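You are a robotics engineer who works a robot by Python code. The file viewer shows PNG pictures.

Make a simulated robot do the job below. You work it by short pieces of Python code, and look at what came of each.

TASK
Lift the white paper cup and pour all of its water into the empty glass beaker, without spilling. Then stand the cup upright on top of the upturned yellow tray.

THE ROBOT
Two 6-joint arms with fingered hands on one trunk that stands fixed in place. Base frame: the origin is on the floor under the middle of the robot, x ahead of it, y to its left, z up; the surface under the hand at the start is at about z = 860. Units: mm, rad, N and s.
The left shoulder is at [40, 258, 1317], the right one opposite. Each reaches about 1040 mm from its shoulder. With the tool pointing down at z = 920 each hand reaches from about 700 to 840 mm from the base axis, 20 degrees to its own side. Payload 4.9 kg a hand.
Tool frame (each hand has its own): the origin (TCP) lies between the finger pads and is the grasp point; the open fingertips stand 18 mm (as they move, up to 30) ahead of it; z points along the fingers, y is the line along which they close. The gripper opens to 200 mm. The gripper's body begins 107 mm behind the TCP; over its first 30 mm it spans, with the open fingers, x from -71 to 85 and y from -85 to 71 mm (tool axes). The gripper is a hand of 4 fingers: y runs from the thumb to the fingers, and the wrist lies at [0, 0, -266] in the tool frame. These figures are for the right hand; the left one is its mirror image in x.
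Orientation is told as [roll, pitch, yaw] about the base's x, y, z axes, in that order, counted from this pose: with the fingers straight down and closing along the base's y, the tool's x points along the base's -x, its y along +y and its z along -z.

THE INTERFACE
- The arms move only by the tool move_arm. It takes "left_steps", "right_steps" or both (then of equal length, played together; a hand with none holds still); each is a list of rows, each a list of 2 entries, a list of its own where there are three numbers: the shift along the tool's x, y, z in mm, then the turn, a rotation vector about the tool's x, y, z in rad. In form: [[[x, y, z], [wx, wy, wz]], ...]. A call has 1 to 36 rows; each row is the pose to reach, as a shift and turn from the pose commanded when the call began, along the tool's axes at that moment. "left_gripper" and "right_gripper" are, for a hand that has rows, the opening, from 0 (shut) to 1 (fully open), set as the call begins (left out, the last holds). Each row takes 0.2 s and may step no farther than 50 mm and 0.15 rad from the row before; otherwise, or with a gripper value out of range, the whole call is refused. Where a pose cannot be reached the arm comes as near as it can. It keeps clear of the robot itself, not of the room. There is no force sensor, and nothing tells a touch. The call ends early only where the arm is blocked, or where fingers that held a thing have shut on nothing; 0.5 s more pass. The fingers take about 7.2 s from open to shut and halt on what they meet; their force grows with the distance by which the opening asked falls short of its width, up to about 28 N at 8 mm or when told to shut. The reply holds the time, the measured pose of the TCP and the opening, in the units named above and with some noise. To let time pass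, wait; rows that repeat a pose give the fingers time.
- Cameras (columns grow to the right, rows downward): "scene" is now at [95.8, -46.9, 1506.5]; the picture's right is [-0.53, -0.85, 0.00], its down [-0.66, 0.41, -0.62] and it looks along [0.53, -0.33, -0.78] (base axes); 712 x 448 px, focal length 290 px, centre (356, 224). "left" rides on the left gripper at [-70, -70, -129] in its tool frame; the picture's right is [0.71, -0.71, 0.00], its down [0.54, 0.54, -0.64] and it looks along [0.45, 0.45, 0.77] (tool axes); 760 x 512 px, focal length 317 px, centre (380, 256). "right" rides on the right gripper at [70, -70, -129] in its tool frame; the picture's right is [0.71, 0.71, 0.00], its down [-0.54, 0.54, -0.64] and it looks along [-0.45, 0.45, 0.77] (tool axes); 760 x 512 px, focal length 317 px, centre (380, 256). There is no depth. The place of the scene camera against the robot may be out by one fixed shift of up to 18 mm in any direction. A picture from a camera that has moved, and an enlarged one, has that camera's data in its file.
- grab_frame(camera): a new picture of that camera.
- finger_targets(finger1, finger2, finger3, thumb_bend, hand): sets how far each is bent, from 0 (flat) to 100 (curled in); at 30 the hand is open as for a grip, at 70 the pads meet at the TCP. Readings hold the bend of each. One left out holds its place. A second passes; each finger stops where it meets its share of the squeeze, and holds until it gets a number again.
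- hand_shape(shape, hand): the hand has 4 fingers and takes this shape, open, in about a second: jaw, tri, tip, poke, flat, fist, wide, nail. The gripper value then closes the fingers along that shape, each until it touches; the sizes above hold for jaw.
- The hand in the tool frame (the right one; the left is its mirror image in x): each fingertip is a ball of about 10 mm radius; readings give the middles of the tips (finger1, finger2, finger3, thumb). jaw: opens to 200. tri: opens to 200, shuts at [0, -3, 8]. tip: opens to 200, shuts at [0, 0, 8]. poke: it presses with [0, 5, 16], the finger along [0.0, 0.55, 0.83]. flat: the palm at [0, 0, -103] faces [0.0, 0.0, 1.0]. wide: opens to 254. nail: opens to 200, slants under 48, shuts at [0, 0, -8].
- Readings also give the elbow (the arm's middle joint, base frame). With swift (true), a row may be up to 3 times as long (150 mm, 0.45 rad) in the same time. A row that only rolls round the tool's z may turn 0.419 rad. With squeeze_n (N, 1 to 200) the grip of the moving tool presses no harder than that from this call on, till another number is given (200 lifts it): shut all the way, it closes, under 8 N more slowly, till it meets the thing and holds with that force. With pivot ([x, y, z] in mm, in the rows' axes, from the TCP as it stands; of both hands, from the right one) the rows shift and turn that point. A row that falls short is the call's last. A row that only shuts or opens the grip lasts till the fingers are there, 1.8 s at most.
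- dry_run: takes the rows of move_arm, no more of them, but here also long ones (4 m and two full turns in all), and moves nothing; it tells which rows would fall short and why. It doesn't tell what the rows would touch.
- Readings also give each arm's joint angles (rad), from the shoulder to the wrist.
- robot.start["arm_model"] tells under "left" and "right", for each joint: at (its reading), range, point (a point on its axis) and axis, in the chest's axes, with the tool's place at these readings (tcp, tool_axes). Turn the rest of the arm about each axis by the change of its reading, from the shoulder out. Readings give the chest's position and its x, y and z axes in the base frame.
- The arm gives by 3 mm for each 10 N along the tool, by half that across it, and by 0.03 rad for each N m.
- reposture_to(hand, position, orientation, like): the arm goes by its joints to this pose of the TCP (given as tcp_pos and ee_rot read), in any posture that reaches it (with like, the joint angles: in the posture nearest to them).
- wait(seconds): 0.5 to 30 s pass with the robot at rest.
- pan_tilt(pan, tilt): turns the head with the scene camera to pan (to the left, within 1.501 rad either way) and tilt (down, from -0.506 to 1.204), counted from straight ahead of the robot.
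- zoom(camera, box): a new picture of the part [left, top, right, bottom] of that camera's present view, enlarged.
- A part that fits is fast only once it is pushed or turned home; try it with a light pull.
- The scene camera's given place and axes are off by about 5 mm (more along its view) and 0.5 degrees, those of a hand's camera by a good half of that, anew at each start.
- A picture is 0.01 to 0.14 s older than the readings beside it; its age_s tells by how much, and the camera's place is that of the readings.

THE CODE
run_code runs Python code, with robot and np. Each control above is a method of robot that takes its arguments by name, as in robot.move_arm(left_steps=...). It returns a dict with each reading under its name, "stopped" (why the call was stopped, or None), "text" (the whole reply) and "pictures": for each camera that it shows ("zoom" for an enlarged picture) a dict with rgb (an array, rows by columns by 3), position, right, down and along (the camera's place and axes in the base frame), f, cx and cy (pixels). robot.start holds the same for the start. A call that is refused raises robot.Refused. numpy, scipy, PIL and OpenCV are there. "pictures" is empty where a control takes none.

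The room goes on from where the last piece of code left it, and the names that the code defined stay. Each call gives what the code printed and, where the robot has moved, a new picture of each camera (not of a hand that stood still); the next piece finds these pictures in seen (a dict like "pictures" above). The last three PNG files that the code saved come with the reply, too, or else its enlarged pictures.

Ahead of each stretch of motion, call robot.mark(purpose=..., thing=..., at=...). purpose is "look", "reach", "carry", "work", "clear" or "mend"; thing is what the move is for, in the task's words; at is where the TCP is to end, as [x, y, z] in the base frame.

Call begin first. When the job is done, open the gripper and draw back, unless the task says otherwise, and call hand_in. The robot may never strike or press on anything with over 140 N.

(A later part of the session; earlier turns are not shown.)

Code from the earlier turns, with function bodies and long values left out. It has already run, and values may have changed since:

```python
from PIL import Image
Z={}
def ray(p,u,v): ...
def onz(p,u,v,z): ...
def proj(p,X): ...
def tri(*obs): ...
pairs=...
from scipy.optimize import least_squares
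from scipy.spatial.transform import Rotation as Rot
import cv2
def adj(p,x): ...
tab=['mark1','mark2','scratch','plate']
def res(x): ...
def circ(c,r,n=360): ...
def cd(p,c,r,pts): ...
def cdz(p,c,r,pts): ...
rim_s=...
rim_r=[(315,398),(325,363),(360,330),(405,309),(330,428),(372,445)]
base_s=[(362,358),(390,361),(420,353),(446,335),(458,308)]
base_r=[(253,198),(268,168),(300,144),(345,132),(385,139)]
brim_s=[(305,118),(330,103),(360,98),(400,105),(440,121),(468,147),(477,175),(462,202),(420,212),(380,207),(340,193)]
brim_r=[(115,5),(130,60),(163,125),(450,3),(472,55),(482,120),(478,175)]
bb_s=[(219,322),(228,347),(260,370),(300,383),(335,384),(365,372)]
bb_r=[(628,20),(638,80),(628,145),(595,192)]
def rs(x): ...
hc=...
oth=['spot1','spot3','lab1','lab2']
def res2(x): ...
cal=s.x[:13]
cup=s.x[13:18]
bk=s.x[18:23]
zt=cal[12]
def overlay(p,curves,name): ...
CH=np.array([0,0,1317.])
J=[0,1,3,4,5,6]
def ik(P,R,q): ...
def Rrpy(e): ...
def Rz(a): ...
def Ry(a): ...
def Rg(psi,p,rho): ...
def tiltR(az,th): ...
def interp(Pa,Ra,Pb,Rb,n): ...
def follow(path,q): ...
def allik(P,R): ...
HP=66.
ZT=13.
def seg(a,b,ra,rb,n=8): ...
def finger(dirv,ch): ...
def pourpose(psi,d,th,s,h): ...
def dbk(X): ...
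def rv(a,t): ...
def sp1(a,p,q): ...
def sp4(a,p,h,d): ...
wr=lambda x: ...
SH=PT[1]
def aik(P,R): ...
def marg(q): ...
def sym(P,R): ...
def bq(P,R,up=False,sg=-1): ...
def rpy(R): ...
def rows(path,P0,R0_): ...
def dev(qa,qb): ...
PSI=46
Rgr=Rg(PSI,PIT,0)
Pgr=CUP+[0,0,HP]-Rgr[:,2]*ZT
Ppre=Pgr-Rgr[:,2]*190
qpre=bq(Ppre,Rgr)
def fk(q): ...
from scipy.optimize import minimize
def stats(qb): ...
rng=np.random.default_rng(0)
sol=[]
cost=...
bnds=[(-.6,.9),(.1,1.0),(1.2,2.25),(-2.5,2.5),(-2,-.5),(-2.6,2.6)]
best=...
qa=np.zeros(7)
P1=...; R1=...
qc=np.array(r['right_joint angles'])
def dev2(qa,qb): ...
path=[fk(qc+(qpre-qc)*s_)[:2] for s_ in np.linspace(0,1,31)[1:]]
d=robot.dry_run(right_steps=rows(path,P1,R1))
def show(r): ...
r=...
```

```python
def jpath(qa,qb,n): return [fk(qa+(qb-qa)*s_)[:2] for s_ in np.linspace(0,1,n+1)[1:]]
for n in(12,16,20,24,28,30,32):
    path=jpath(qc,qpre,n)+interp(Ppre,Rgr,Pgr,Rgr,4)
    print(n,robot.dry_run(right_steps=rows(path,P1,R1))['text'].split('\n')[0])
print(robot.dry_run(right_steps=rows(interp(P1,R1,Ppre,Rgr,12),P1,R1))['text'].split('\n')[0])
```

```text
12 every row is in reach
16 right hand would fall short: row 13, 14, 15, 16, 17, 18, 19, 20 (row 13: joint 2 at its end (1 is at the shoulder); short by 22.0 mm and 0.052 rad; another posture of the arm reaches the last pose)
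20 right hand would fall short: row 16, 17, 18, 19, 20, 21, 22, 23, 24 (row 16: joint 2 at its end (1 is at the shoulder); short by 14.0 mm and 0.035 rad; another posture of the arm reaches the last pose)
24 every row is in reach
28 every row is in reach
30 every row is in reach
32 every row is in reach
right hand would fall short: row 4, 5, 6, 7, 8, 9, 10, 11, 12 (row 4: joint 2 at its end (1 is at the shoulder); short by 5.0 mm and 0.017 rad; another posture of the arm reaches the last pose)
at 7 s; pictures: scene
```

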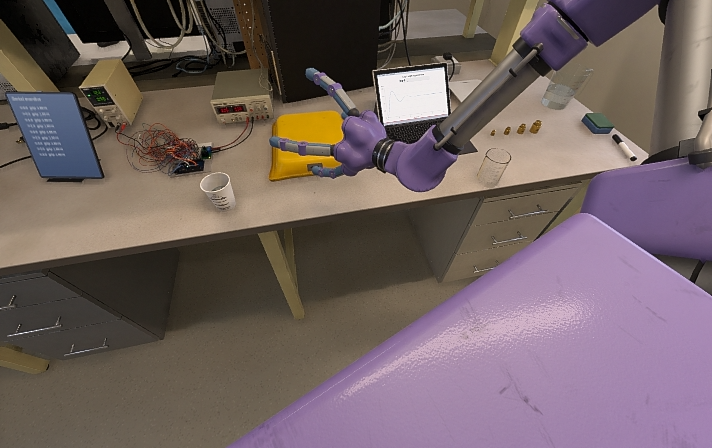

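```python
import time
def wpath(n,a,off=0,wd=.33):
    s0=(qc[1]-1.571)/(qc[1]-qpre[1]);out=[]
    for s_ in np.linspace(0,1,n+1)[1:]:
        P,R,pts=fk(qc+(qpre-qc)*s_);W=pts[5];ax=W-CH-SH;ax/=np.linalg.norm(ax)
        x=(s_-s0)/wd;f=np.sin(np.pi*x)*np.cos(np.pi*x/2)/.77 if abs(x)<1 else 0;g=np.cos(np.pi*x/2)**2 if abs(x)<1 else 0
        M=rv(ax,a*f);fo=(W-pts[3]);fo/=np.linalg.norm(fo)
        out.append((W+M@(P-W)+fo*off*g,M@R))
    return out
def ok(path,P0,R0_):
    t=robot.dry_run(right_steps=rows(path,P0,R0_))['text'].split('\n')[0]
    return 'Y' if t.startswith('every') else ('2' if 'joint 2' in t else '4' if 'joint 4' in t else '6' if 'joint 6' in t else '?')
t0=time.time()
for a in(0,.05,.1,.2):
    print(a,[''.join(ok(wpath(n,a,off),P1,R1) for n in(16,20,23,26,30,34)) for off in(-2,0,2)],round(time.time()-t0))
```

```text
0 ['YYYYYY', '22YYYY', '222222'] 2
0.05 ['Y2??22', '22YYYY', '222222'] 4
0.1 ['Y22??2', '22YYYY', '222222'] 6
0.2 ['22??22', '222222', '222222'] 8
at 7 s; pictures: scene
```

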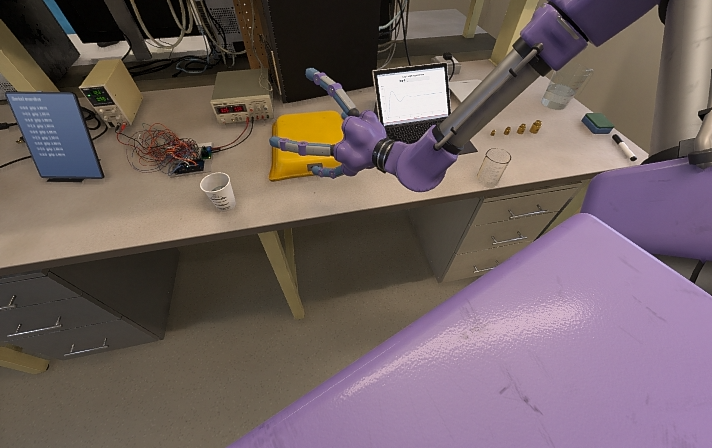

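```python
for a in(-.04,-.02,0,.02):
    print(a,[''.join(ok(wpath(n,a,off),P1,R1) for n in(16,20,23,26,30,34)) for off in(-5,-3,-2,-1.3,-.6)])
```

```text
-0.04 ['??????', '??????', 'YYYYYY', 'YY2YYY', 'YYYYYY']
-0.02 ['??????', 'Y2????', 'YY2?YY', 'YYYYYY', 'YYYYY2']
0 ['??????', 'Y?????', 'YYYYYY', 'YYYY2Y', 'YYYYYY']
0.02 ['??????', 'Y2????', 'Y2?2Y?', 'YYYYY2', 'YYYYYY']
at 7 s; pictures: scene
```

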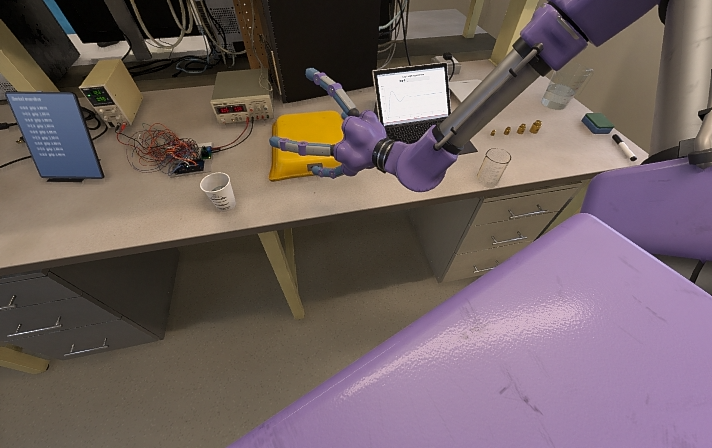

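```python
cmd=[P1.copy(),R1.copy()]
def go(path,**kw):
    r=robot.move_arm(right_steps=rows(path,*cmd),**kw)
    cmd[0],cmd[1]=path[-1][0].copy(),path[-1][1].copy()
    print('t',r['time'],'stopped',r['stopped'],'err',np.array(r['right_tcp_pos'])-cmd[0],np.round(Rot.from_matrix(Rrpy(r['right_ee_rot'])@cmd[1].T).as_rotvec()*1000),'q',r['right_joint angles'])
    return r
path=wpath(26,-.02,-1)
print(ok(path,P1,R1))
if ok(path,P1,R1)=='Y':
    robot.mark(purpose="reach",thing="white paper cup",at=Ppre.tolist())
    r=go(path[:14],squeeze_n=8);V2=r['pictures'].get('right')
    if r['stopped'] is None and r['right_joint angles'][1]<1.4 and r['right_joint angles'][5]<0:
        r=go(path[14:])
    print(r['text'])
```

```text
2
at 7 s; pictures: scene
```

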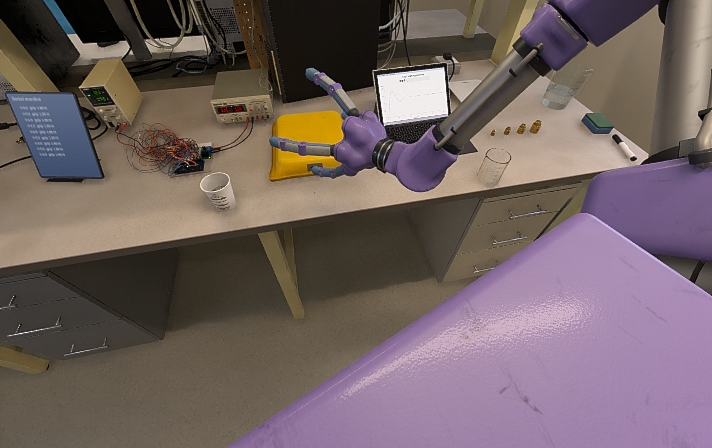

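```python
from scipy.interpolate import PchipInterpolator as PCH
def wpath2(n,q6f,w,off,ret=False):
    s0=(qc[1]-1.571)/(qc[1]-qpre[1]);out=[];Q=[]
    f6=PCH([0,s0-w,s0+w,.8,1],[qc[5],q6f,q6f,-1.45,qpre[5]])
    f5=PCH([0,s0-w,s0+w,1],[0,.3,.3,1])
    for s_ in np.linspace(0,1,n+1)[1:]:
        q=qc+(qpre-qc)*s_;q[5]=f6(s_);q[[4,6]]=(qc+(qpre-qc)*f5(s_))[[4,6]]
        P,R,pts=fk(q);x=(s_-s0)/.15;g=np.cos(np.pi*x/2)**2 if abs(x)<1 else 0
        fo=(pts[5]-pts[3]);fo/=np.linalg.norm(fo);out.append((P+fo*off*g,R));Q.append(q)
    return (out,np.array(Q)) if ret else out
for q6f in(.35,.6):
  for w in(.04,.08):
    print(q6f,w,[''.join(ok(wpath2(n,q6f,w,off),P1,R1) for n in(20,23,26,28,30,34)) for off in(-3,-2,-1.3,-.6,0,.7)])
```

```text
0.35 0.04 ['??????', 'Y?????', 'Y?????', '2???YY', '2YYYYY', '2YYYY2']
0.35 0.08 ['??????', 'Y?????', 'Y?????', '2????Y', '2YYYYY', '2YYYY2']
0.6 0.04 ['??????', 'Y???Y?', 'Y????Y', '2Y??YY', '2YYYYY', '2YYYY2']
0.6 0.08 ['Y?????', 'Y?????', 'Y????Y', '2Y??YY', '2YYYYY', '2YYY22']
at 7 s; pictures: scene
```

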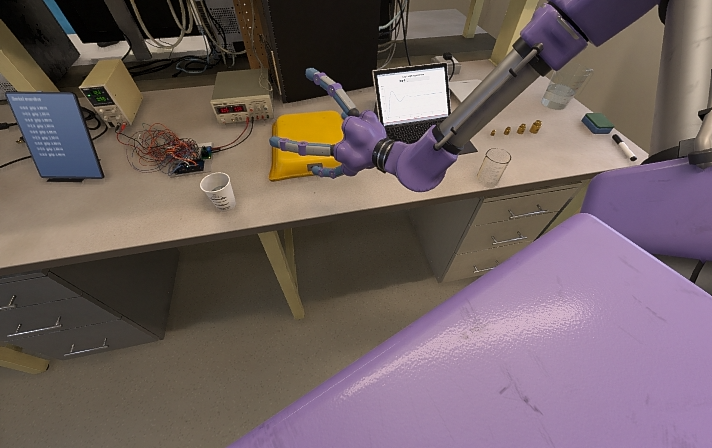

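```python
for off in(-2,-1.3,-.6,-.3,0,.3):
  for n in(26,30):
    print(off,n,robot.dry_run(right_steps=rows(wpath2(n,.4,.04,off),P1,R1))['text'].split('\n')[0])
def steps(path,P0,R0_):
    L=[(P0,R0_)]+list(path)
    return np.array([[np.linalg.norm(b[0]-a[0]),Rot.from_matrix(b[1]@a[1].T).magnitude()] for a,b in zip(L,L[1:])])
path,Q=wpath2(30,.4,.04,0,True)
for (P,R),q,st in zip(path,Q,steps(path,P1,R1)):print(P.round(),R[:,2],q[J],st)
```

```text
-2 26 right hand would fall short: row 8, 9, 10 (row 8: the arm can't take that pose from this posture; short by 12.0 mm and 0.035 rad; another posture of the arm reaches the last pose)
-2 30 right hand would fall short: row 9, 10, 11 (row 9: the arm can't take that pose from this posture; short by 13.0 mm and 0.035 rad; another posture of the arm reaches the last pose)
-1.3 26 right hand would fall short: row 8, 9 (row 8: the arm can't take that pose from this posture; short by 8.0 mm and 0.017 rad; another posture of the arm reaches the last pose)
-1.3 30 right hand would fall short: row 9, 10 (row 9: the arm can't take that pose from this posture; short by 8.0 mm and 0.017 rad; another posture of the arm reaches the last pose)
-0.6 26 right hand would fall short: row 9 (row 9: the arm can't take that pose from this posture; short by 29.0 mm and 0.105 rad; another posture of the arm reaches the last pose)
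-0.6 30 every row is in reach
-0.3 26 right hand would fall short: row 9 (row 9: the arm can't take that pose from this posture; short by 20.0 mm and 0.07 rad; another posture of the arm reaches the last pose)
-0.3 30 every row is in reach
0 26 every row is in reach
0 30 every row is in reach
0.3 26 every row is in reach
0.3 30 every row is in reach
[ 625. -272. 1121.] [ 0.91  0.39 -0.14] [-0.7   2.27  2.24  1.95  1.07 -2.07] [5.64 0.07]
[ 623. -271. 1121.] [ 0.89  0.44 -0.16] [-0.66  2.19  2.22  1.92  0.93 -2.03] [2.27 0.06]
[ 622. -273. 1123.] [ 0.87  0.46 -0.18] [-0.62  2.12  2.21  1.88  0.79 -2.  ] [3.33 0.04]
[ 623. -279. 1126.] [ 0.86  0.48 -0.19] [-0.58  2.04  2.2   1.85  0.68 -1.97] [6.32 0.03]
[ 624. -286. 1131.] [ 0.85  0.49 -0.19] [-0.54  1.96  2.18  1.83  0.58 -1.94] [9.37 0.01]
[ 628. -296. 1139.] [ 0.85  0.49 -0.17] [-0.49  1.89  2.17  1.81  0.5  -1.92] [12.48  0.01]
[ 633. -307. 1149.] [ 0.87  0.48 -0.15] [-0.45  1.81  2.15  1.8   0.44 -1.91] [15.81  0.03]
[ 639. -319. 1163.] [ 0.88  0.46 -0.1 ] [-0.41  1.73  2.14  1.79  0.41 -1.9 ] [19.5   0.06]
[ 647. -333. 1180.] [ 0.9   0.43 -0.04] [-0.37  1.66  2.13  1.79  0.4  -1.9 ] [23.57  0.08]
[ 653. -348. 1199.] [0.92 0.4  0.02] [-0.33  1.58  2.11  1.79  0.4  -1.9 ] [24.49  0.09]
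[ 659. -362. 1216.] [0.93 0.36 0.09] [-0.29  1.5   2.1   1.79  0.4  -1.9 ] [22.97  0.09]
[ 664. -374. 1229.] [0.93 0.33 0.14] [-0.25  1.43  2.09  1.79  0.39 -1.89] [18.72  0.08]
[ 667. -378. 1234.] [0.93 0.32 0.16] [-0.21  1.35  2.07  1.78  0.33 -1.89] [7.56 0.03]
[ 670. -375. 1232.] [0.93 0.34 0.16] [-0.16  1.27  2.06  1.77  0.24 -1.88] [4.96 0.02]
[ 673. -365. 1224.] [0.92 0.37 0.14] [-0.12  1.2   2.05  1.77  0.11 -1.87] [13.18  0.04]
[ 674. -349. 1211.] [0.9  0.42 0.09] [-0.08  1.12  2.03  1.75 -0.04 -1.86] [20.26  0.07]
[ 674. -331. 1194.] [0.88 0.47 0.03] [-0.04  1.04  2.02  1.74 -0.21 -1.85] [25.55  0.09]
[ 673. -311. 1173.] [ 0.85  0.53 -0.04] [ 0.    0.96  2.01  1.72 -0.4  -1.83] [28.91  0.11]
[ 670. -292. 1149.] [ 0.81  0.58 -0.12] [ 0.04  0.89  1.99  1.7  -0.59 -1.8 ] [30.29  0.12]
[ 666. -274. 1126.] [ 0.76  0.61 -0.21] [ 0.08  0.81  1.98  1.67 -0.78 -1.78] [29.75  0.12]
[ 662. -258. 1103.] [ 0.71  0.63 -0.3 ] [ 0.12  0.73  1.96  1.65 -0.97 -1.75] [27.45  0.11]
[ 660. -245. 1084.] [ 0.67  0.64 -0.38] [ 0.17  0.66  1.95  1.62 -1.15 -1.72] [23.71  0.1 ]
[ 659. -233. 1069.] [ 0.63  0.63 -0.45] [ 0.21  0.58  1.94  1.59 -1.31 -1.69] [19.17  0.09]
[ 661. -221. 1060.] [ 0.6   0.63 -0.5 ] [ 0.25  0.5   1.92  1.55 -1.45 -1.65] [15.31  0.06]
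[ 664. -207. 1056.] [ 0.57  0.61 -0.54] [ 0.29  0.43  1.91  1.52 -1.57 -1.62] [14.38  0.05]
[ 669. -194. 1054.] [ 0.55  0.6  -0.58] [ 0.33  0.35  1.9   1.48 -1.69 -1.58] [14.36  0.05]
[ 673. -180. 1054.] [ 0.53  0.58 -0.61] [ 0.37  0.27  1.88  1.44 -1.8  -1.53] [14.67  0.04]
[ 678. -166. 1057.] [ 0.52  0.56 -0.65] [ 0.41  0.2   1.87  1.4  -1.9  -1.49] [15.27  0.04]
[ 682. -151. 1062.] [ 0.5   0.54 -0.68] [ 0.45  0.12  1.86  1.35 -2.01 -1.44] [16.11  0.04]
[ 686. -136. 1070.] [ 0.49  0.51 -0.71] [ 0.5   0.04  1.84  1.3  -2.11 -1.39] [17.14  0.04]
at 7 s; pictures: scene
```

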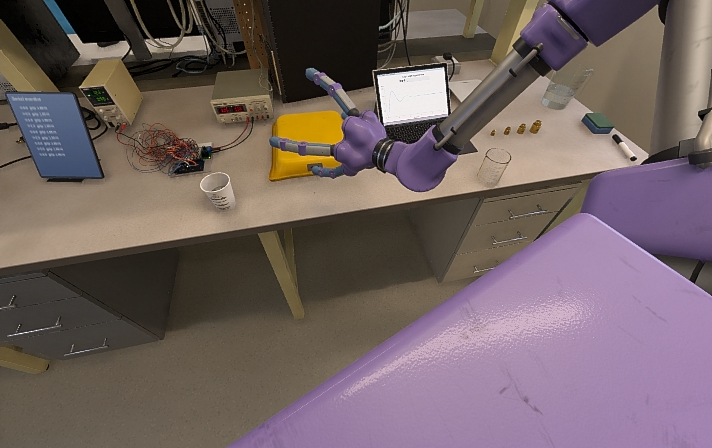

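```python
path=wpath2(30,.35,.04,0.05)
o=ok(path,P1,R1);print(o)
if o=='Y':
    robot.mark(purpose="reach",thing="white paper cup",at=Ppre.tolist())
    r=go(path,squeeze_n=8)
    print(r['text'])
```

```text
Y
t 13.4 stopped None err [ 0.19  0.58 -0.81] [-1.  0.  1.] q [0.494, 0.04, 0.0, 1.845, 1.3, -2.108, -1.391]
time: 13.4
left_tcp_pos: [443.1, 405.6, 1199.1]
left_ee_rot: [0.001, -0.001, 0.001]
left_opening: 200.2
left_shape: jaw
left_bend: [30.0, 30.0, 30.0, 30.0]
left_fingertips: [[-109.9, -0.1, 7.6], [-0.3, 110.1, 7.6], [110.2, -0.3, 8.6], [-0.4, -110.2, 8.1]]
left_joint angles: [-0.024, 2.396, 0.0, 2.054, -1.222, 1.419, -1.63]
left_elbow: [79.6, 511.4, 1587.6]
right_tcp_pos: [685.9, -135.4, 1068.7]
right_ee_rot: [-0.001, -0.784, 0.805]
right_opening: 199.9
right_shape: jaw
right_bend: [30.0, 30.0, 30.0, 30.0]
right_fingertips: [[108.7, 0.3, 8.2], [-1.0, 109.0, 8.3], [-109.1, -0.1, 8.0], [0.8, -110.1, 8.3]]
right_joint angles: [0.494, 0.04, 0.0, 1.845, 1.3, -2.108, -1.391]
right_elbow: [246.3, -272.4, 1004.4]
right joints allow a turn about the tool's z of: [4.363, -1.571]
chest position: [0.1, -0.7, 1315.8]
chest axes: [[1.0, 0.0, -0.0001], [0.0, 1.0, 0.0], [0.0001, 0.0, 1.0]]
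head pan, tilt: [-0.555, 0.897]
at 13 s; pictures: scene, right
```

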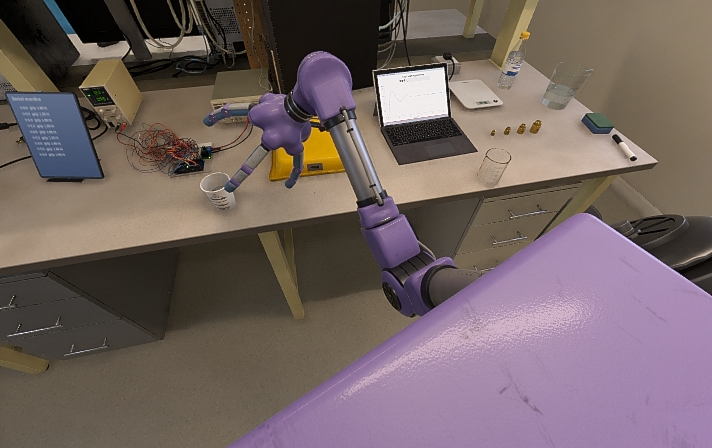

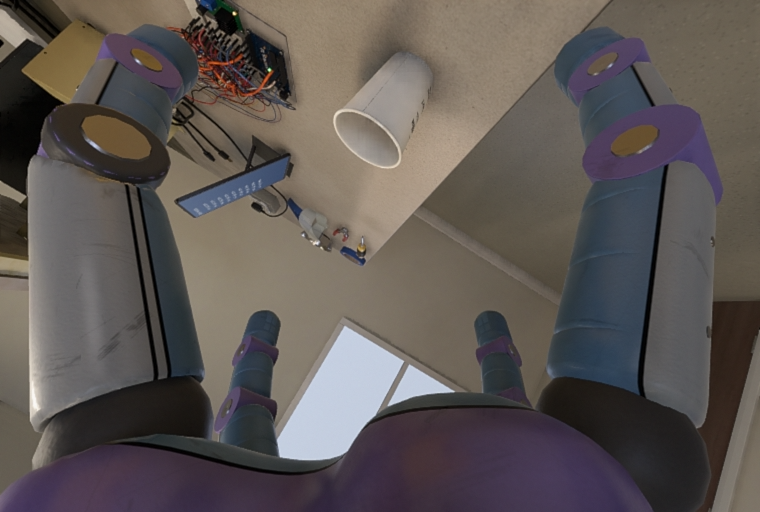

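```python
rA=r;VA=seen['right']
def zoom(n,cam,box,save=True):
    Z[n]=robot.zoom(camera=cam,box=box)["pictures"]["zoom"]
    if save: Image.fromarray(Z[n]['rgb']).save(n+'.png')
    return Z[n]
zoom('Acup','right',[310,40,460,180]);zoom('Ahand','scene',[185,100,325,200])
tips=np.array(rA['right_tcp_pos'])+np.array(rA['right_fingertips'])@Rrpy(rA['right_ee_rot']).T
def sph(p,c,r,n=24):
    d=c-p['position'];d/=np.linalg.norm(d);a=np.cross(d,[.1,.2,1]);a/=np.linalg.norm(a);b=np.cross(d,a);t=np.linspace(0,2*np.pi,n)[:,None]
    return c+r*(a*np.cos(t)+b*np.sin(t))
p=adj(Z['Ahand'],cal[:6]);overlay(p,[sph(p,t,10) for t in tips],'o1.png');print(proj(p,tips))
```

```text
[[500.89 380.11]
 [236.24 394.8 ]
 [144.22 103.12]
 [418.7  133.54]]
at 13 s; pictures: Acup.png, Ahand.png, o1.png
```

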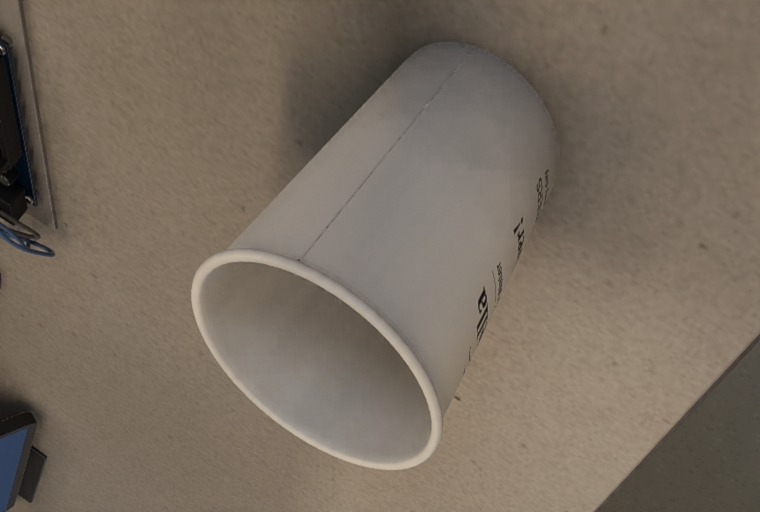

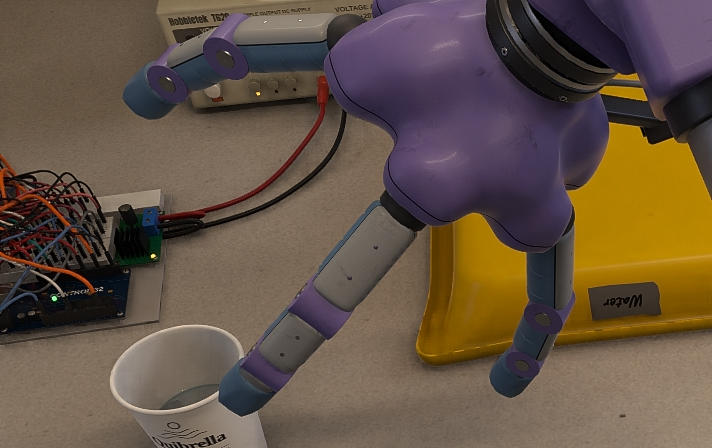

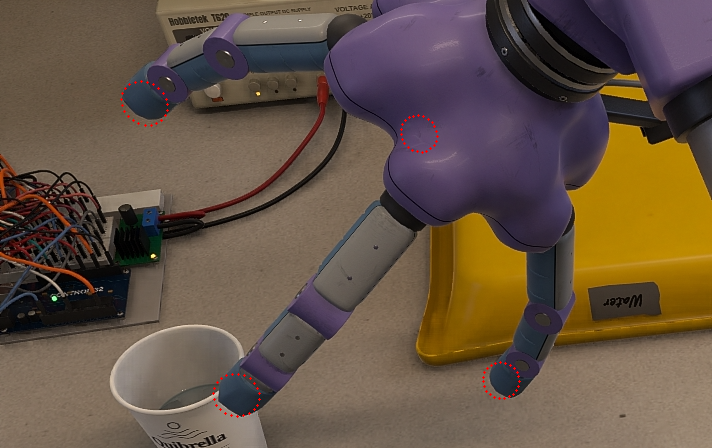

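```python
def adjh(p,x):
    M=np.stack([p['right'],p['down'],p['along']],1);return adj(p,np.r_[M@x[:3],M@x[3:6]])
rim_A=[(192,295),(200,266),(235,249),(275,254),(330,279),(380,316),(420,365),(441,415),(434,450),(400,469),(350,463),(300,439),(250,401),(208,346)]
base_A=[(425,46),(450,41),(480,48),(515,69),(543,102),(556,135)]
def res3(x):
    zt=x[12];A=lambda n:adj(Z[n],x[:6]);B=lambda n:adjh(Z[n],x[6:12]);r=[]
    for k in tab+oth:
        (p,u,v),(p2,u2,v2)=pairs[k];a=adj(p,x[:6]);b=adjh(p2,x[6:12]);X,_=tri((a,u,v),(b,u2,v2))
        r+=list((proj(a,X)[0]-[u,v])/2)+list((proj(b,X)[0]-[u2,v2])/2)
        if k in tab: r.append((X[2]-zt)/(1.5 if k!='scratch' else 3))
    r+=list(x[:3]/10)+list(x[3:6]/0.007)+list(x[6:9]/2)+list(x[9:12]/0.004)+[(zt-860)/4]
    y=x[13:18];c=np.array([y[0],y[1],zt+y[2]]);b=np.array([y[0],y[1],zt])
    r+=list(np.array(cdz(A('cup'),c,y[3],rim_s)+cdz(B('rcup'),c,y[3],rim_r)+cdz(A('cup'),b,y[4],base_s)+cdz(B('rcup'),b,y[4],base_r)+cdz(B('Acup'),c,y[3],rim_A)+cdz(B('Acup'),b,y[4],base_A))/1.)
    y=x[18:23];c=np.array([y[0],y[1],zt+y[2]]);b=np.array([y[0],y[1],zt+2])
    r+=list(np.array(cdz(A('beaker'),c,y[3],brim_s)+cdz(B('rbeaker'),c,y[3],brim_r)+cdz(A('beaker'),b,y[4],bb_s)+cdz(B('rbeaker'),b,y[4],bb_r))/1.)
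    r+=list((proj(A('Ahand'),tips[:3])-[[509,378],[242,393],[146,98]]).ravel()/2)
    return np.array(r)
XS=[1]*3+[.001]*3+[1]*3+[.001]*3+[1]*11
s=least_squares(res3,np.r_[cal[:6],np.zeros(6),zt,cup,bk],x_scale=XS);X3=s.x
print(X3[:3],X3[3:6]*1e3,X3[6:9],X3[9:12]*1e3,X3[12:],s.cost,s.fun[-6:]);print(np.sqrt(np.diag(np.linalg.inv(s.jac.T@s.jac)))[12:])
```

```text
[ 0.72  2.58 -2.66] [-4.26 13.29 -5.05] [0.96 0.26 0.28] [ 2.94  4.17 -0.86] [ 862.03  781.09  -31.43   90.75   39.1    26.17  452.43 -772.47   96.66   34.57   33.26] 17.42475457379772 [-2.13 -0.32 -0.37 -0.76  1.31  0.58]
[1.56 1.33 1.03 0.84 0.27 0.63 1.63 1.62 0.96 0.28 0.77]
at 13 s; pictures: none, as the robot has not moved
```

```python
CUP=np.array([781.5,-31.5,861.3]);BK=np.array([452.5,-773,958.3])
Pgr=CUP+[0,0,HP]-Rgr[:,2]*ZT
ease=lambda s:s*s*(3-2*s)
def line(Pb,Rb,n,Pa=None,Ra=None):
    Pa=cmd[0] if Pa is None else Pa;Ra=cmd[1] if Ra is None else Ra
    w=Rot.from_matrix(Rb@Ra.T).as_rotvec()
    return [(Pa+(Pb-Pa)*s,Rot.from_rotvec(w*s).as_matrix()@Ra) for s in ease(np.linspace(0,1,n+1)[1:])]
print(ok(line(Pgr,Rgr,18),*cmd))
robot.mark(purpose="reach",thing="white paper cup",at=Pgr.tolist())
r=go(line(Pgr-Rgr[:,2]*40,Rgr,16),right_gripper=0.53);show(r);rB=r
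zoom('Bcup','right',[260,60,520,280]);zoom('Bhand','scene',[185,145,275,220]);
```

```text
Y
t 16.7 stopped None err [-0.07  1.16 -0.78] [-1.  0.  1.] q [0.517, -0.148, 0.0, 1.492, 0.909, -1.709, -1.759]
{'stopped': None, 'time': 16.7, 'right_tcp_pos': [755.4, -57.3, 964.0], 'right_ee_rot': [-0.001, -0.784, 0.805], 'right_opening': 105.1, 'right_shape': 'jaw', 'right_bend': [49.0, 49.0, 49.0, 49.0], 'right_fingertips': [[62.4, -0.9, 7.8], [0.3, 62.8, 7.6], [-63.2, 0.0, 7.6], [0.0, -62.9, 9.2]], 'right_joint angles': [0.517, -0.148, 0.0, 1.492, 0.909, -1.709, -1.759], 'right_elbow': [252.2, -200.3, 1013.7], "right joints allow a turn about the tool's z of": [4.712, -1.222]}
at 17 s; pictures: scene, right, Bcup.png, Bhand.png
```

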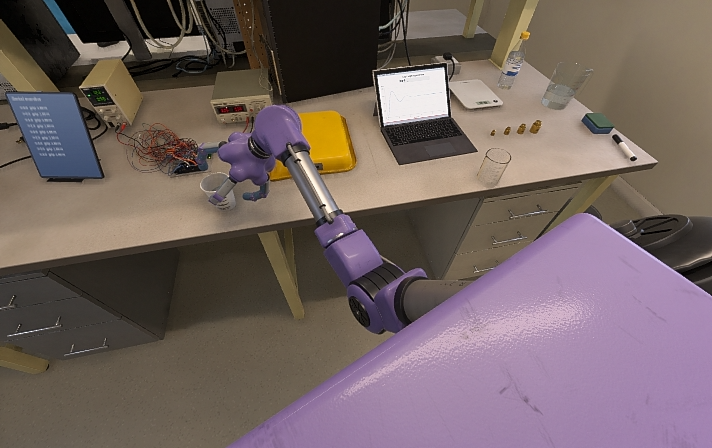

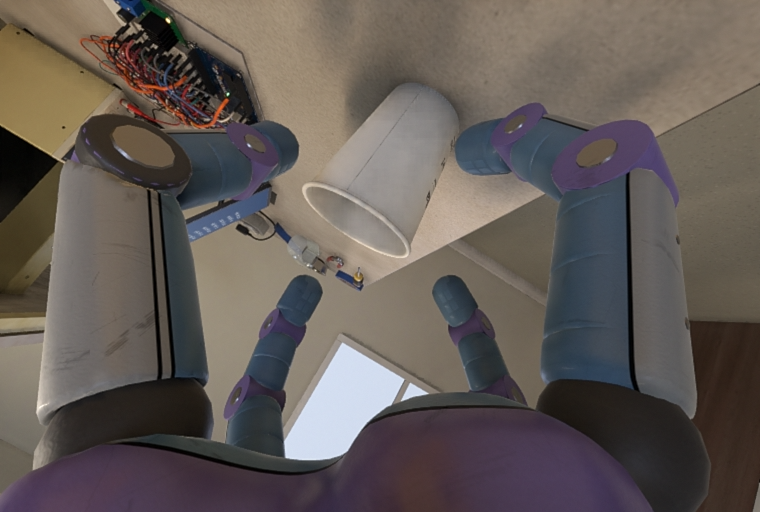

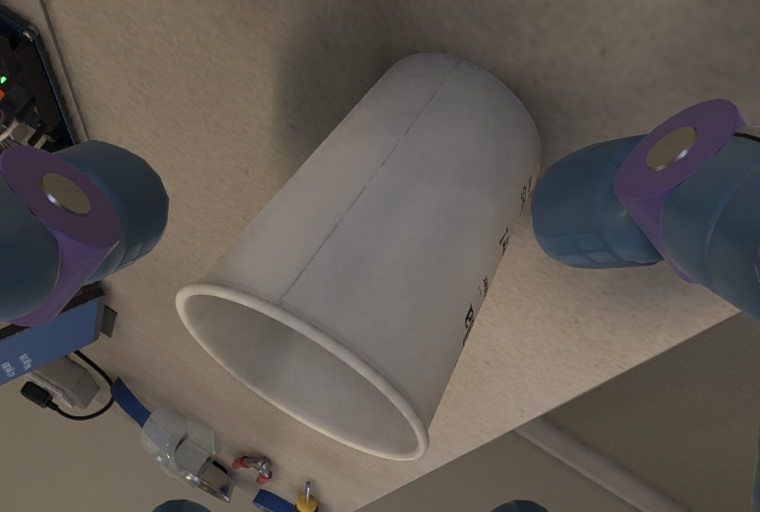

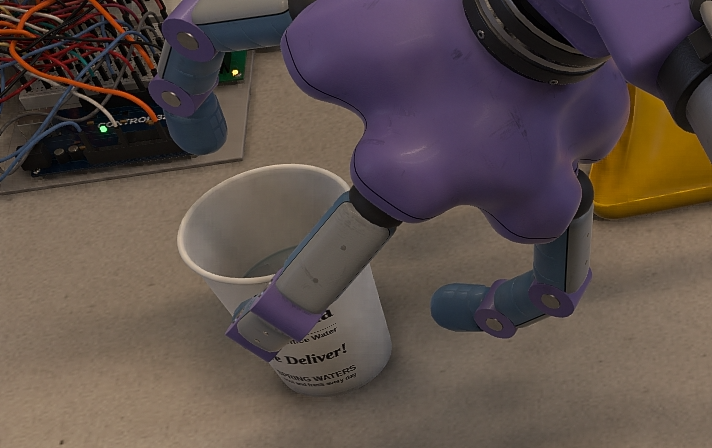

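```python
for u,v in [(597,152),(515,124)]:
    o,d=ray(hc,u,v);print([o+d*(y-o[1])/d[1] for y in(-11,-13)])
def cdp(p,pts3,pts):
    P=proj(p,pts3).astype(np.float32);sc_=np.linalg.norm(pts3.mean(0)-p['position'])/p['f']
    return [cv2.pointPolygonTest(P,(float(u),float(v)),True)*sc_ for u,v in pts]
def cdist(p,C3,pts):
    P=proj(p,C3);A=P[:-1];D=P[1:]-A;sc_=((C3.mean(0)-p['position'])@p['along'])/p['f'];o=[]
    for x in np.array(pts,float):
        t=np.clip(((x-A)*D).sum(1)/(D*D).sum(1),0,1);E=x-A-D*t[:,None];n=np.linalg.norm(E,axis=1);i=n.argmin()
        o.append(n[i]*np.sign(D[i,0]*E[i,1]-D[i,1]*E[i,0])*sc_)
    return o
# middle line of the rolled rim
rim_B=[(181,299),(197,289),(235,294),(280,313),(330,345),(375,380),(407,413),(423,443),(405,456),(360,446),(300,418),(250,385),(205,343)]
base_B=[(400,60),(425,52),(460,57),(495,75),(522,102),(538,133)]
pB=adjh(Z['Bcup'],X3[6:12])
s=least_squares(lambda x:cdist(pB,circ([x[0],x[1],x[2]+x[3]],38.2),rim_B)+cdist(pB,circ(x[:3],x[4]),base_B),[781,-31,861,91,26]);print(s.x,np.std(s.fun))
def res4(x):
    zt=x[12];y=x[13:18];p=adjh(Z['Bcup'],x[6:12])
    return np.r_[res3(x[:23]),np.array(cdist(p,circ([y[0],y[1],zt+y[2]],x[23]),rim_B)+cdist(p,circ([y[0],y[1],zt],y[4]),base_B))/.6]
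s=least_squares(res4,np.r_[X3,38],x_scale=XS+[1]);X4=s.x;print(X4[:3],X4[3:6]*1e3,X4[6:9],X4[9:12]*1e3,X4[12:],s.cost)
tipsB=np.array(rB['right_tcp_pos'])+np.array(rB['right_fingertips'])@Rrpy(rB['right_ee_rot']).T
p=adjh(seen['right'],X4[6:12]);overlay(p,[sph(p,t,10) for t in tipsB]+[circ([X4[13],X4[14],X4[12]+X4[15]],X4[23],40)],'o1.png')
```

```text
[array([ 86.13, -11.  , -53.08]), array([ 85.58, -13.  , -55.65])]
[array([ 78.12, -11.  , -13.67]), array([ 77.84, -13.  , -17.57])]
[784.98 -25.11 855.7   93.65  26.98] 0.19914256372450986
[-0.69  3.08 -0.71] [-3.16 14.19 -6.15] [ 1.18  1.5  -1.28] [5.92 2.5  0.68] [ 860.4   782.21  -30.89   91.4    39.33   26.4   451.06 -774.49   97.07   34.73   33.43   37.28] 22.04851288112099
at 17 s; pictures: o1.png
```

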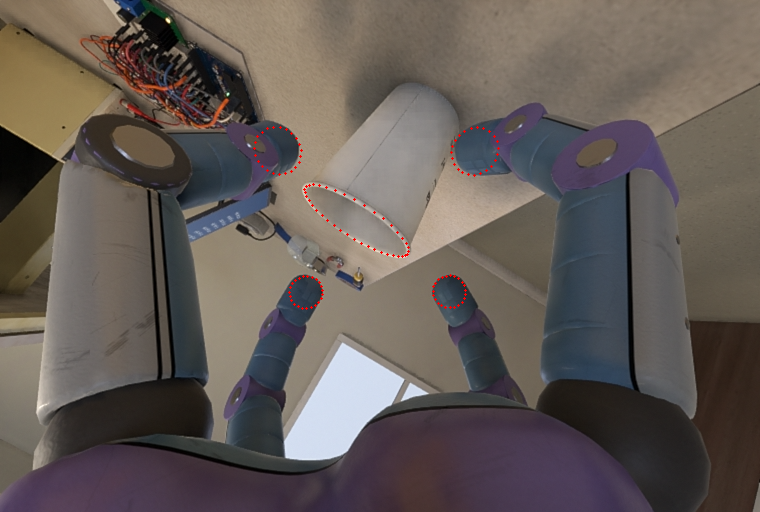

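```python
CUP=np.array([782.2,-30.9,860.4]);BK=np.array([451.5,-774,957.6]);HP=64.;ZT=8.;CH_=91.4
Pgr=CUP+[0,0,HP]-Rgr[:,2]*ZT-np.array([0,1.,-.8])
robot.mark(purpose="reach",thing="white paper cup",at=Pgr.tolist())
r=go(line(Pgr,Rgr,7));show(r);rC=r
zoom('Ccup','right',[250,100,520,320]);zoom('Chand','scene',[180,150,270,225]);
p=adjh(Z['Ccup'],X4[6:12]);overlay(p,[circ(CUP+[0,0,CH_],X4[23],40),circ(CUP,26.4,40)],'o1.png')
```

```text
t 18.4 stopped None err [ 1.03 -0.63  0.14] [-1.  1.  2.] q [0.555, -0.175, 0.0, 1.339, 0.833, -1.56, -1.855]
{'stopped': None, 'time': 18.4, 'right_tcp_pos': [779.3, -36.6, 931.0], 'right_ee_rot': [0.0, -0.784, 0.805], 'right_opening': 105.1, 'right_shape': 'jaw', 'right_bend': [49.0, 49.0, 49.0, 49.0], 'right_fingertips': [[62.4, -0.9, 7.8], [0.3, 62.8, 7.6], [-63.2, 0.0, 7.6], [0.0, -62.9, 9.2]], 'right_joint angles': [0.555, -0.175, 0.0, 1.339, 0.833, -1.56, -1.855], 'right_elbow': [263.7, -193.9, 1022.0], "right joints allow a turn about the tool's z of": [4.712, -1.047]}
at 18 s; pictures: scene, right, Ccup.png, Chand.png, o1.png
```

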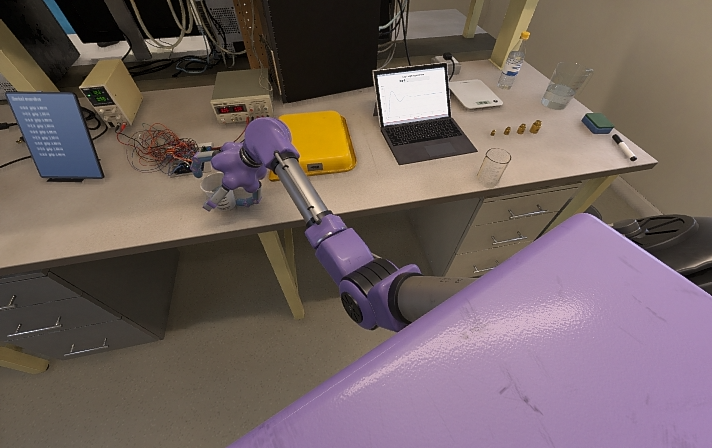

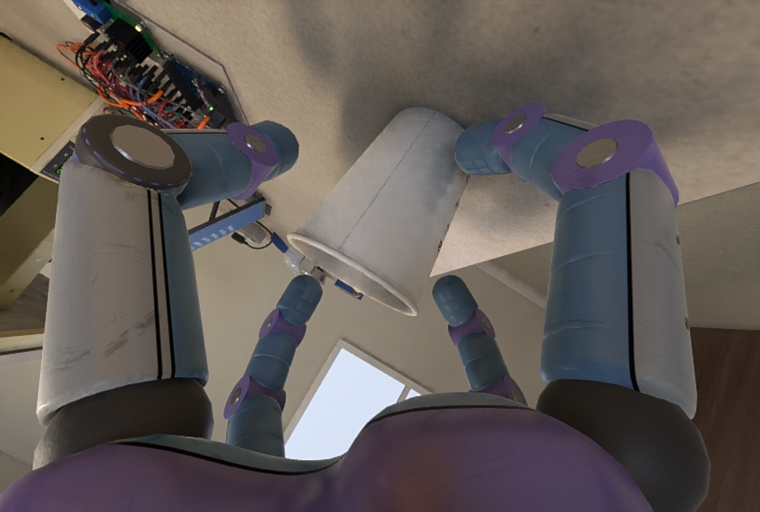

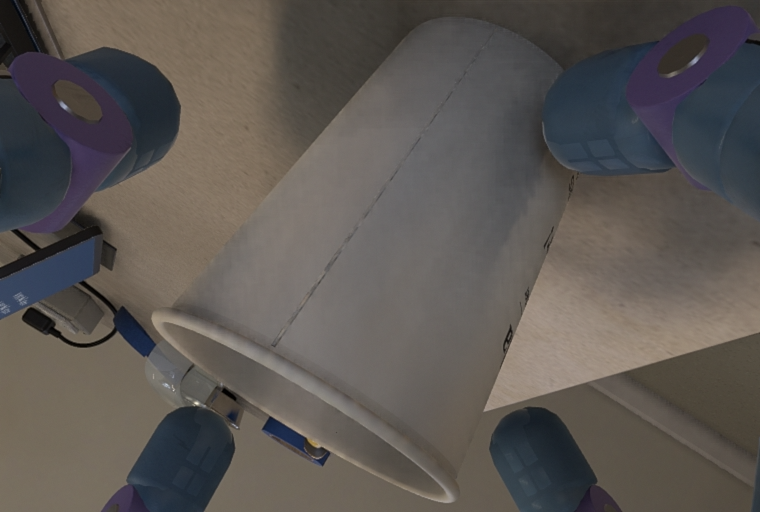

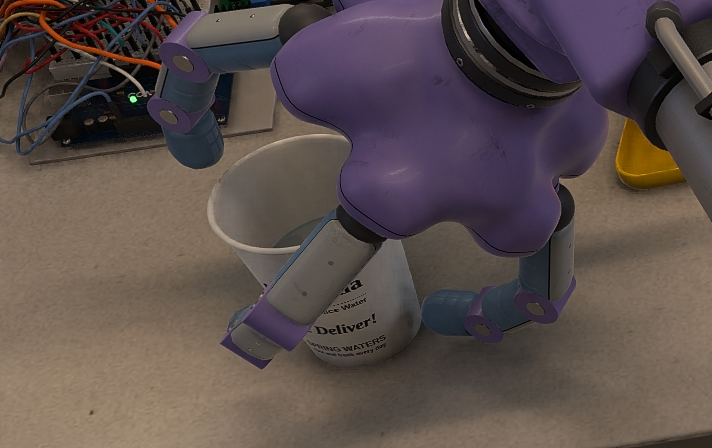

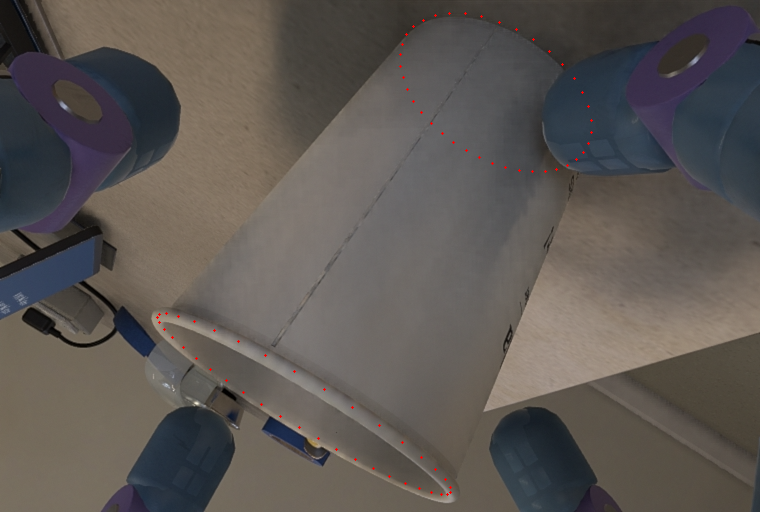

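```python
r=robot.finger_targets(hand="right",finger1=50.6,finger2=59,finger3=51,thumb_bend=59);show(r)
zoom('Dcup','right',[250,100,520,320]);zoom('Dhand','scene',[180,150,270,225]);
```

```text
{'stopped': None, 'time': 19.7, 'right_tcp_pos': [779.2, -36.8, 931.0], 'right_ee_rot': [-0.001, -0.784, 0.805], 'right_opening': 59.3, 'right_shape': 'fingers', 'right_bend': [50.0, 52.0, 51.0, 57.0], 'right_fingertips': [[60.5, -0.1, 7.4], [0.8, 54.7, 10.0], [-57.9, 0.8, 8.7], [0.0, -44.6, 9.4]], 'right_joint angles': [0.553, -0.175, 0.0, 1.34, 0.831, -1.56, -1.855], 'right_elbow': [263.7, -193.9, 1022.0]}
at 20 s; pictures: scene, right, Dcup.png, Dhand.png
```

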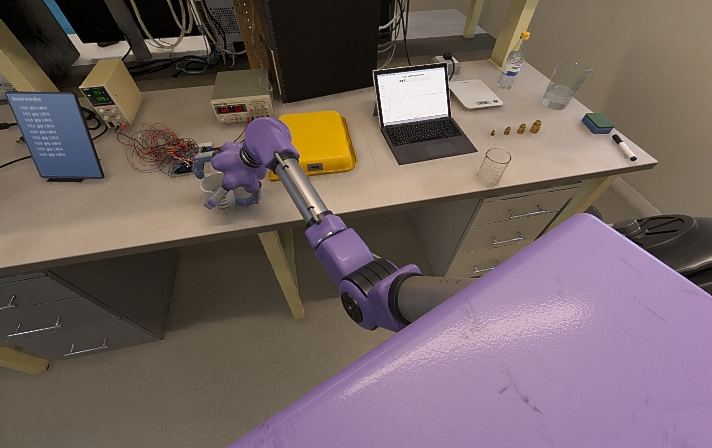

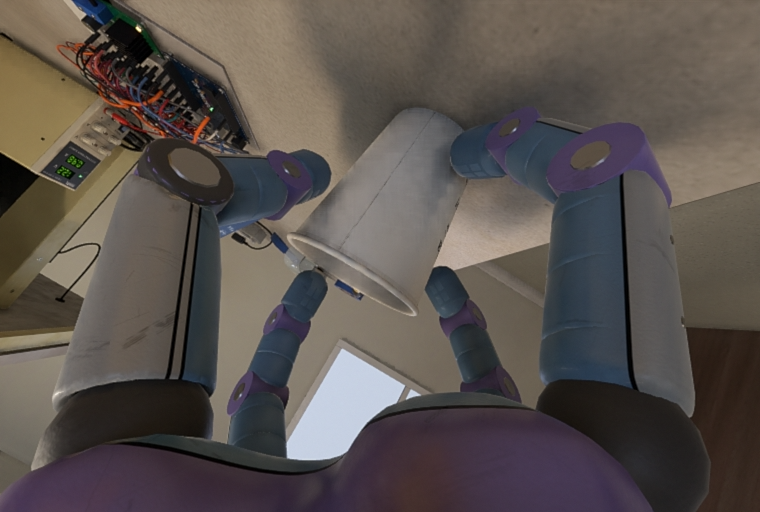

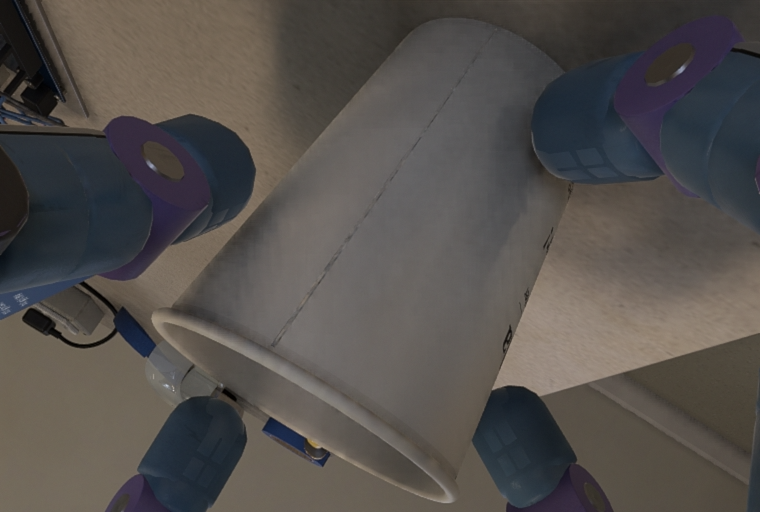

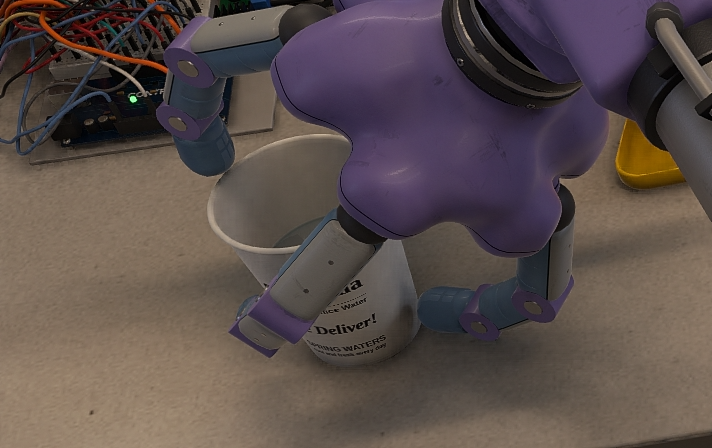

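```python
g=robot.grab_frame(camera="right");print(g['text'])
p=adjh(Z['Dcup'],X4[6:12]);tp=np.array(r['right_tcp_pos'])+np.array(r['right_fingertips'])@Rrpy(r['right_ee_rot']).T
print(tp-CUP,np.linalg.norm((tp-CUP)[:,:2],axis=1))
overlay(p,[sph(p,t,10) for t in tp],'o1.png')
```

```text
taken
[[-28.99 -33.09  22.64]
 [-37.89  36.72  62.92]
 [ 29.1   28.63 105.32]
 [ 33.73 -32.06  63.98]] [43.99 52.76 40.83 46.54]
at 20 s; pictures: o1.png
```

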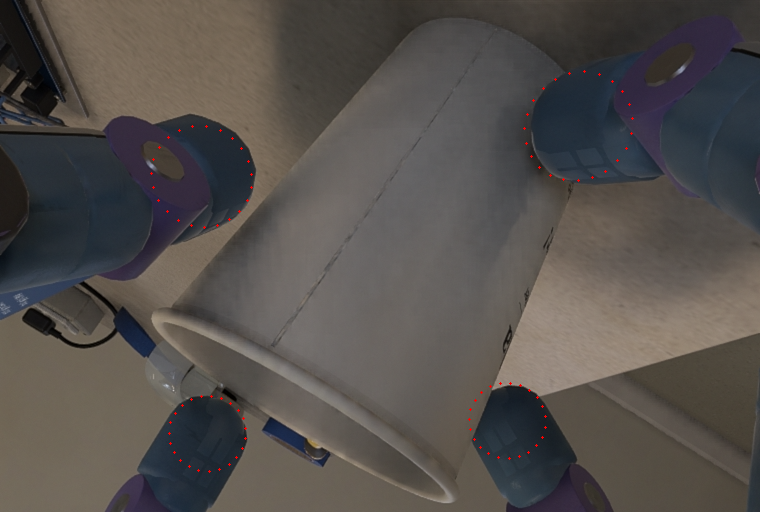

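```python
r=robot.finger_targets(hand="right",finger2=60,thumb_bend=61);show(r)
zoom('Dcup','right',[250,100,520,320]);zoom('Dhand','scene',[180,150,270,225]);
```

```text
{'stopped': None, 'time': 20.9, 'right_tcp_pos': [779.2, -36.9, 931.2], 'right_ee_rot': [-0.001, -0.784, 0.805], 'right_opening': 52.9, 'right_shape': 'fingers', 'right_bend': [50.0, 54.0, 51.0, 61.0], 'right_fingertips': [[60.5, -0.1, 7.4], [0.2, 49.3, 10.7], [-57.9, 0.8, 8.7], [0.3, -30.6, 7.8]], 'right_joint angles': [0.553, -0.175, 0.0, 1.34, 0.831, -1.562, -1.854], 'right_elbow': [263.7, -193.9, 1022.0]}
at 21 s; pictures: scene, right, Dcup.png, Dhand.png
```

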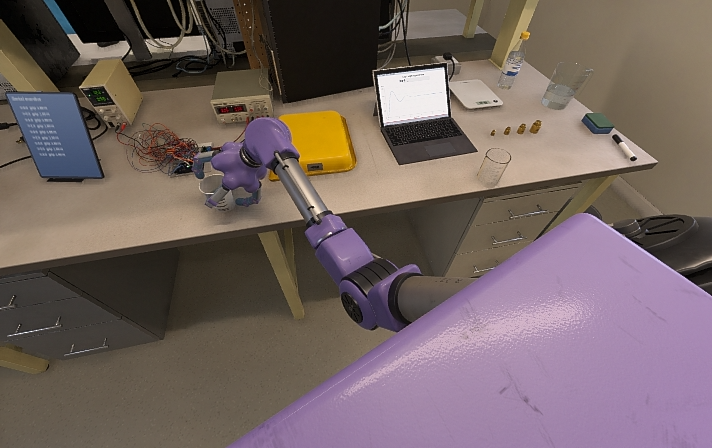

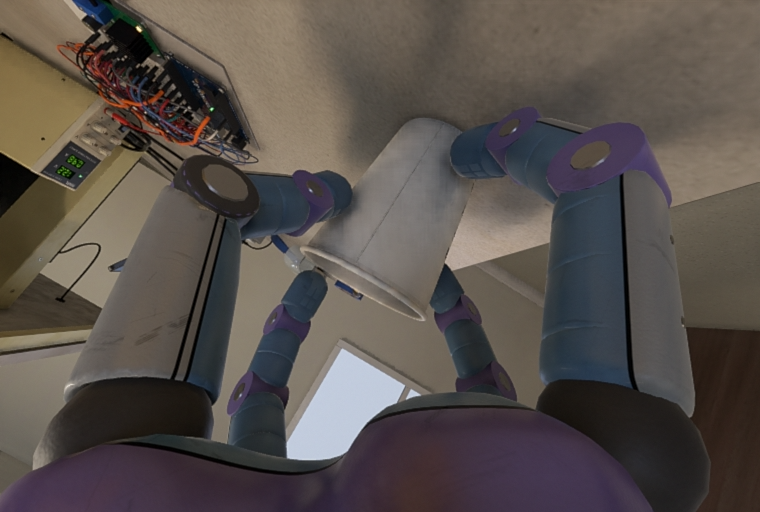

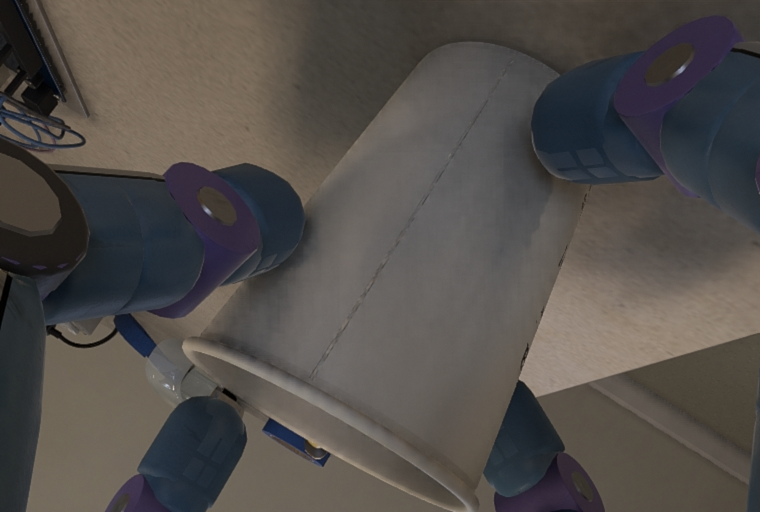

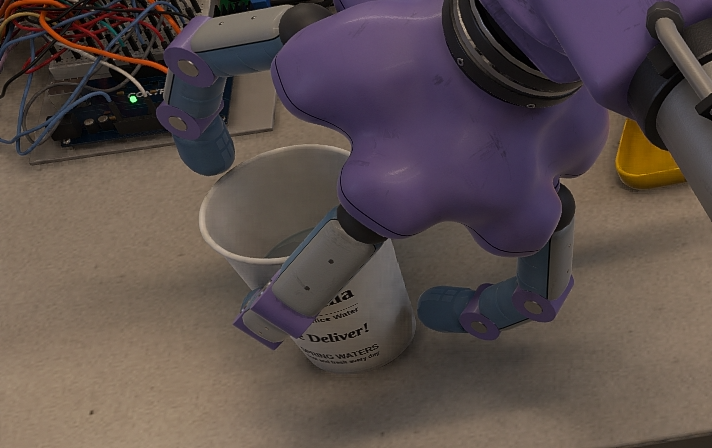

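```python
rD=r
def toolpose(r): return np.array(r['right_tcp_pos']),Rrpy(r['right_ee_rot'])
p=adjh(Z['Dcup'],X4[6:12]);ps=adj(Z['Dhand'],X4[:6]);Pt,Rt_=toolpose(r);tp=Pt+np.array(r['right_fingertips'])@Rt_.T
rim_D=[(188,346),(205,343),(250,356),(310,385),(370,418),(420,452),(455,480),(472,503),(390,493),(330,462),(270,422),(215,378)]
base_D=[(432,52),(460,41),(490,43),(520,52),(550,68)]
rim_Ds=[(201,222),(212,192),(240,167),(275,152),(310,147),(340,150),(212,246),(240,259),(275,262)]
base_Ds=[(310,366),(335,373),(365,370),(395,356),(413,336)]
def cupc(x,h,rr,n=240): return x[:3]+circ([0,0,h],rr,n)@Rot.from_rotvec([x[3],x[4],0]).as_matrix().T
s=least_squares(lambda x:cdist(p,cupc(x,CH_,37.6),rim_D)+cdist(p,cupc(x,0,26.4),base_D)+cdist(ps,cupc(x,CH_,37.6),rim_Ds)+cdist(ps,cupc(x,0,26.4),base_Ds),np.r_[CUP,0,0],x_scale=[1,1,1,.01,.01]);xD=s.x
print(xD[:3],np.degrees(xD[3:]),s.fun)
Mc=Rot.from_rotvec([xD[3],xD[4],0]).as_matrix();tc=(tp-xD[:3])@Mc;print(tc@Rz(PSI),np.linalg.norm(tc[:,:2],axis=1))
cs=[sph(p,t,10) for t in tp]+[cupc(xD,CH_,37.6,40),cupc(xD,0,26.4,40),cupc(xD,64,33.5,40)]
overlay(p,cs,'o1.png');overlay(ps,[sph(ps,t,10) for t in tp]+cs[4:],'o2.png')
zoom('Dth','right',[300,160,400,240]);
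```

```text
[777.49 -25.27 861.72] [ 0.92 -1.35] [-0.89 -0.21  0.39  0.33  0.5   0.19 -0.08 -1.07  1.43  1.38  0.55 -0.36  0.13  0.5   0.26  0.15  0.08  0.69 -0.36 -0.78 -1.   -1.16 -0.88  0.95 -0.13 -0.44  0.   -1.43 -1.6  -0.74  1.  ]
[[-44.17  -9.62  22.71]
 [  1.89  39.64  61.93]
 [ 42.85  -9.02 103.  ]
 [ -0.06 -40.27  63.56]] [45.21 39.68 43.79 40.27]
at 21 s; pictures: o1.png, o2.png, Dth.png
```

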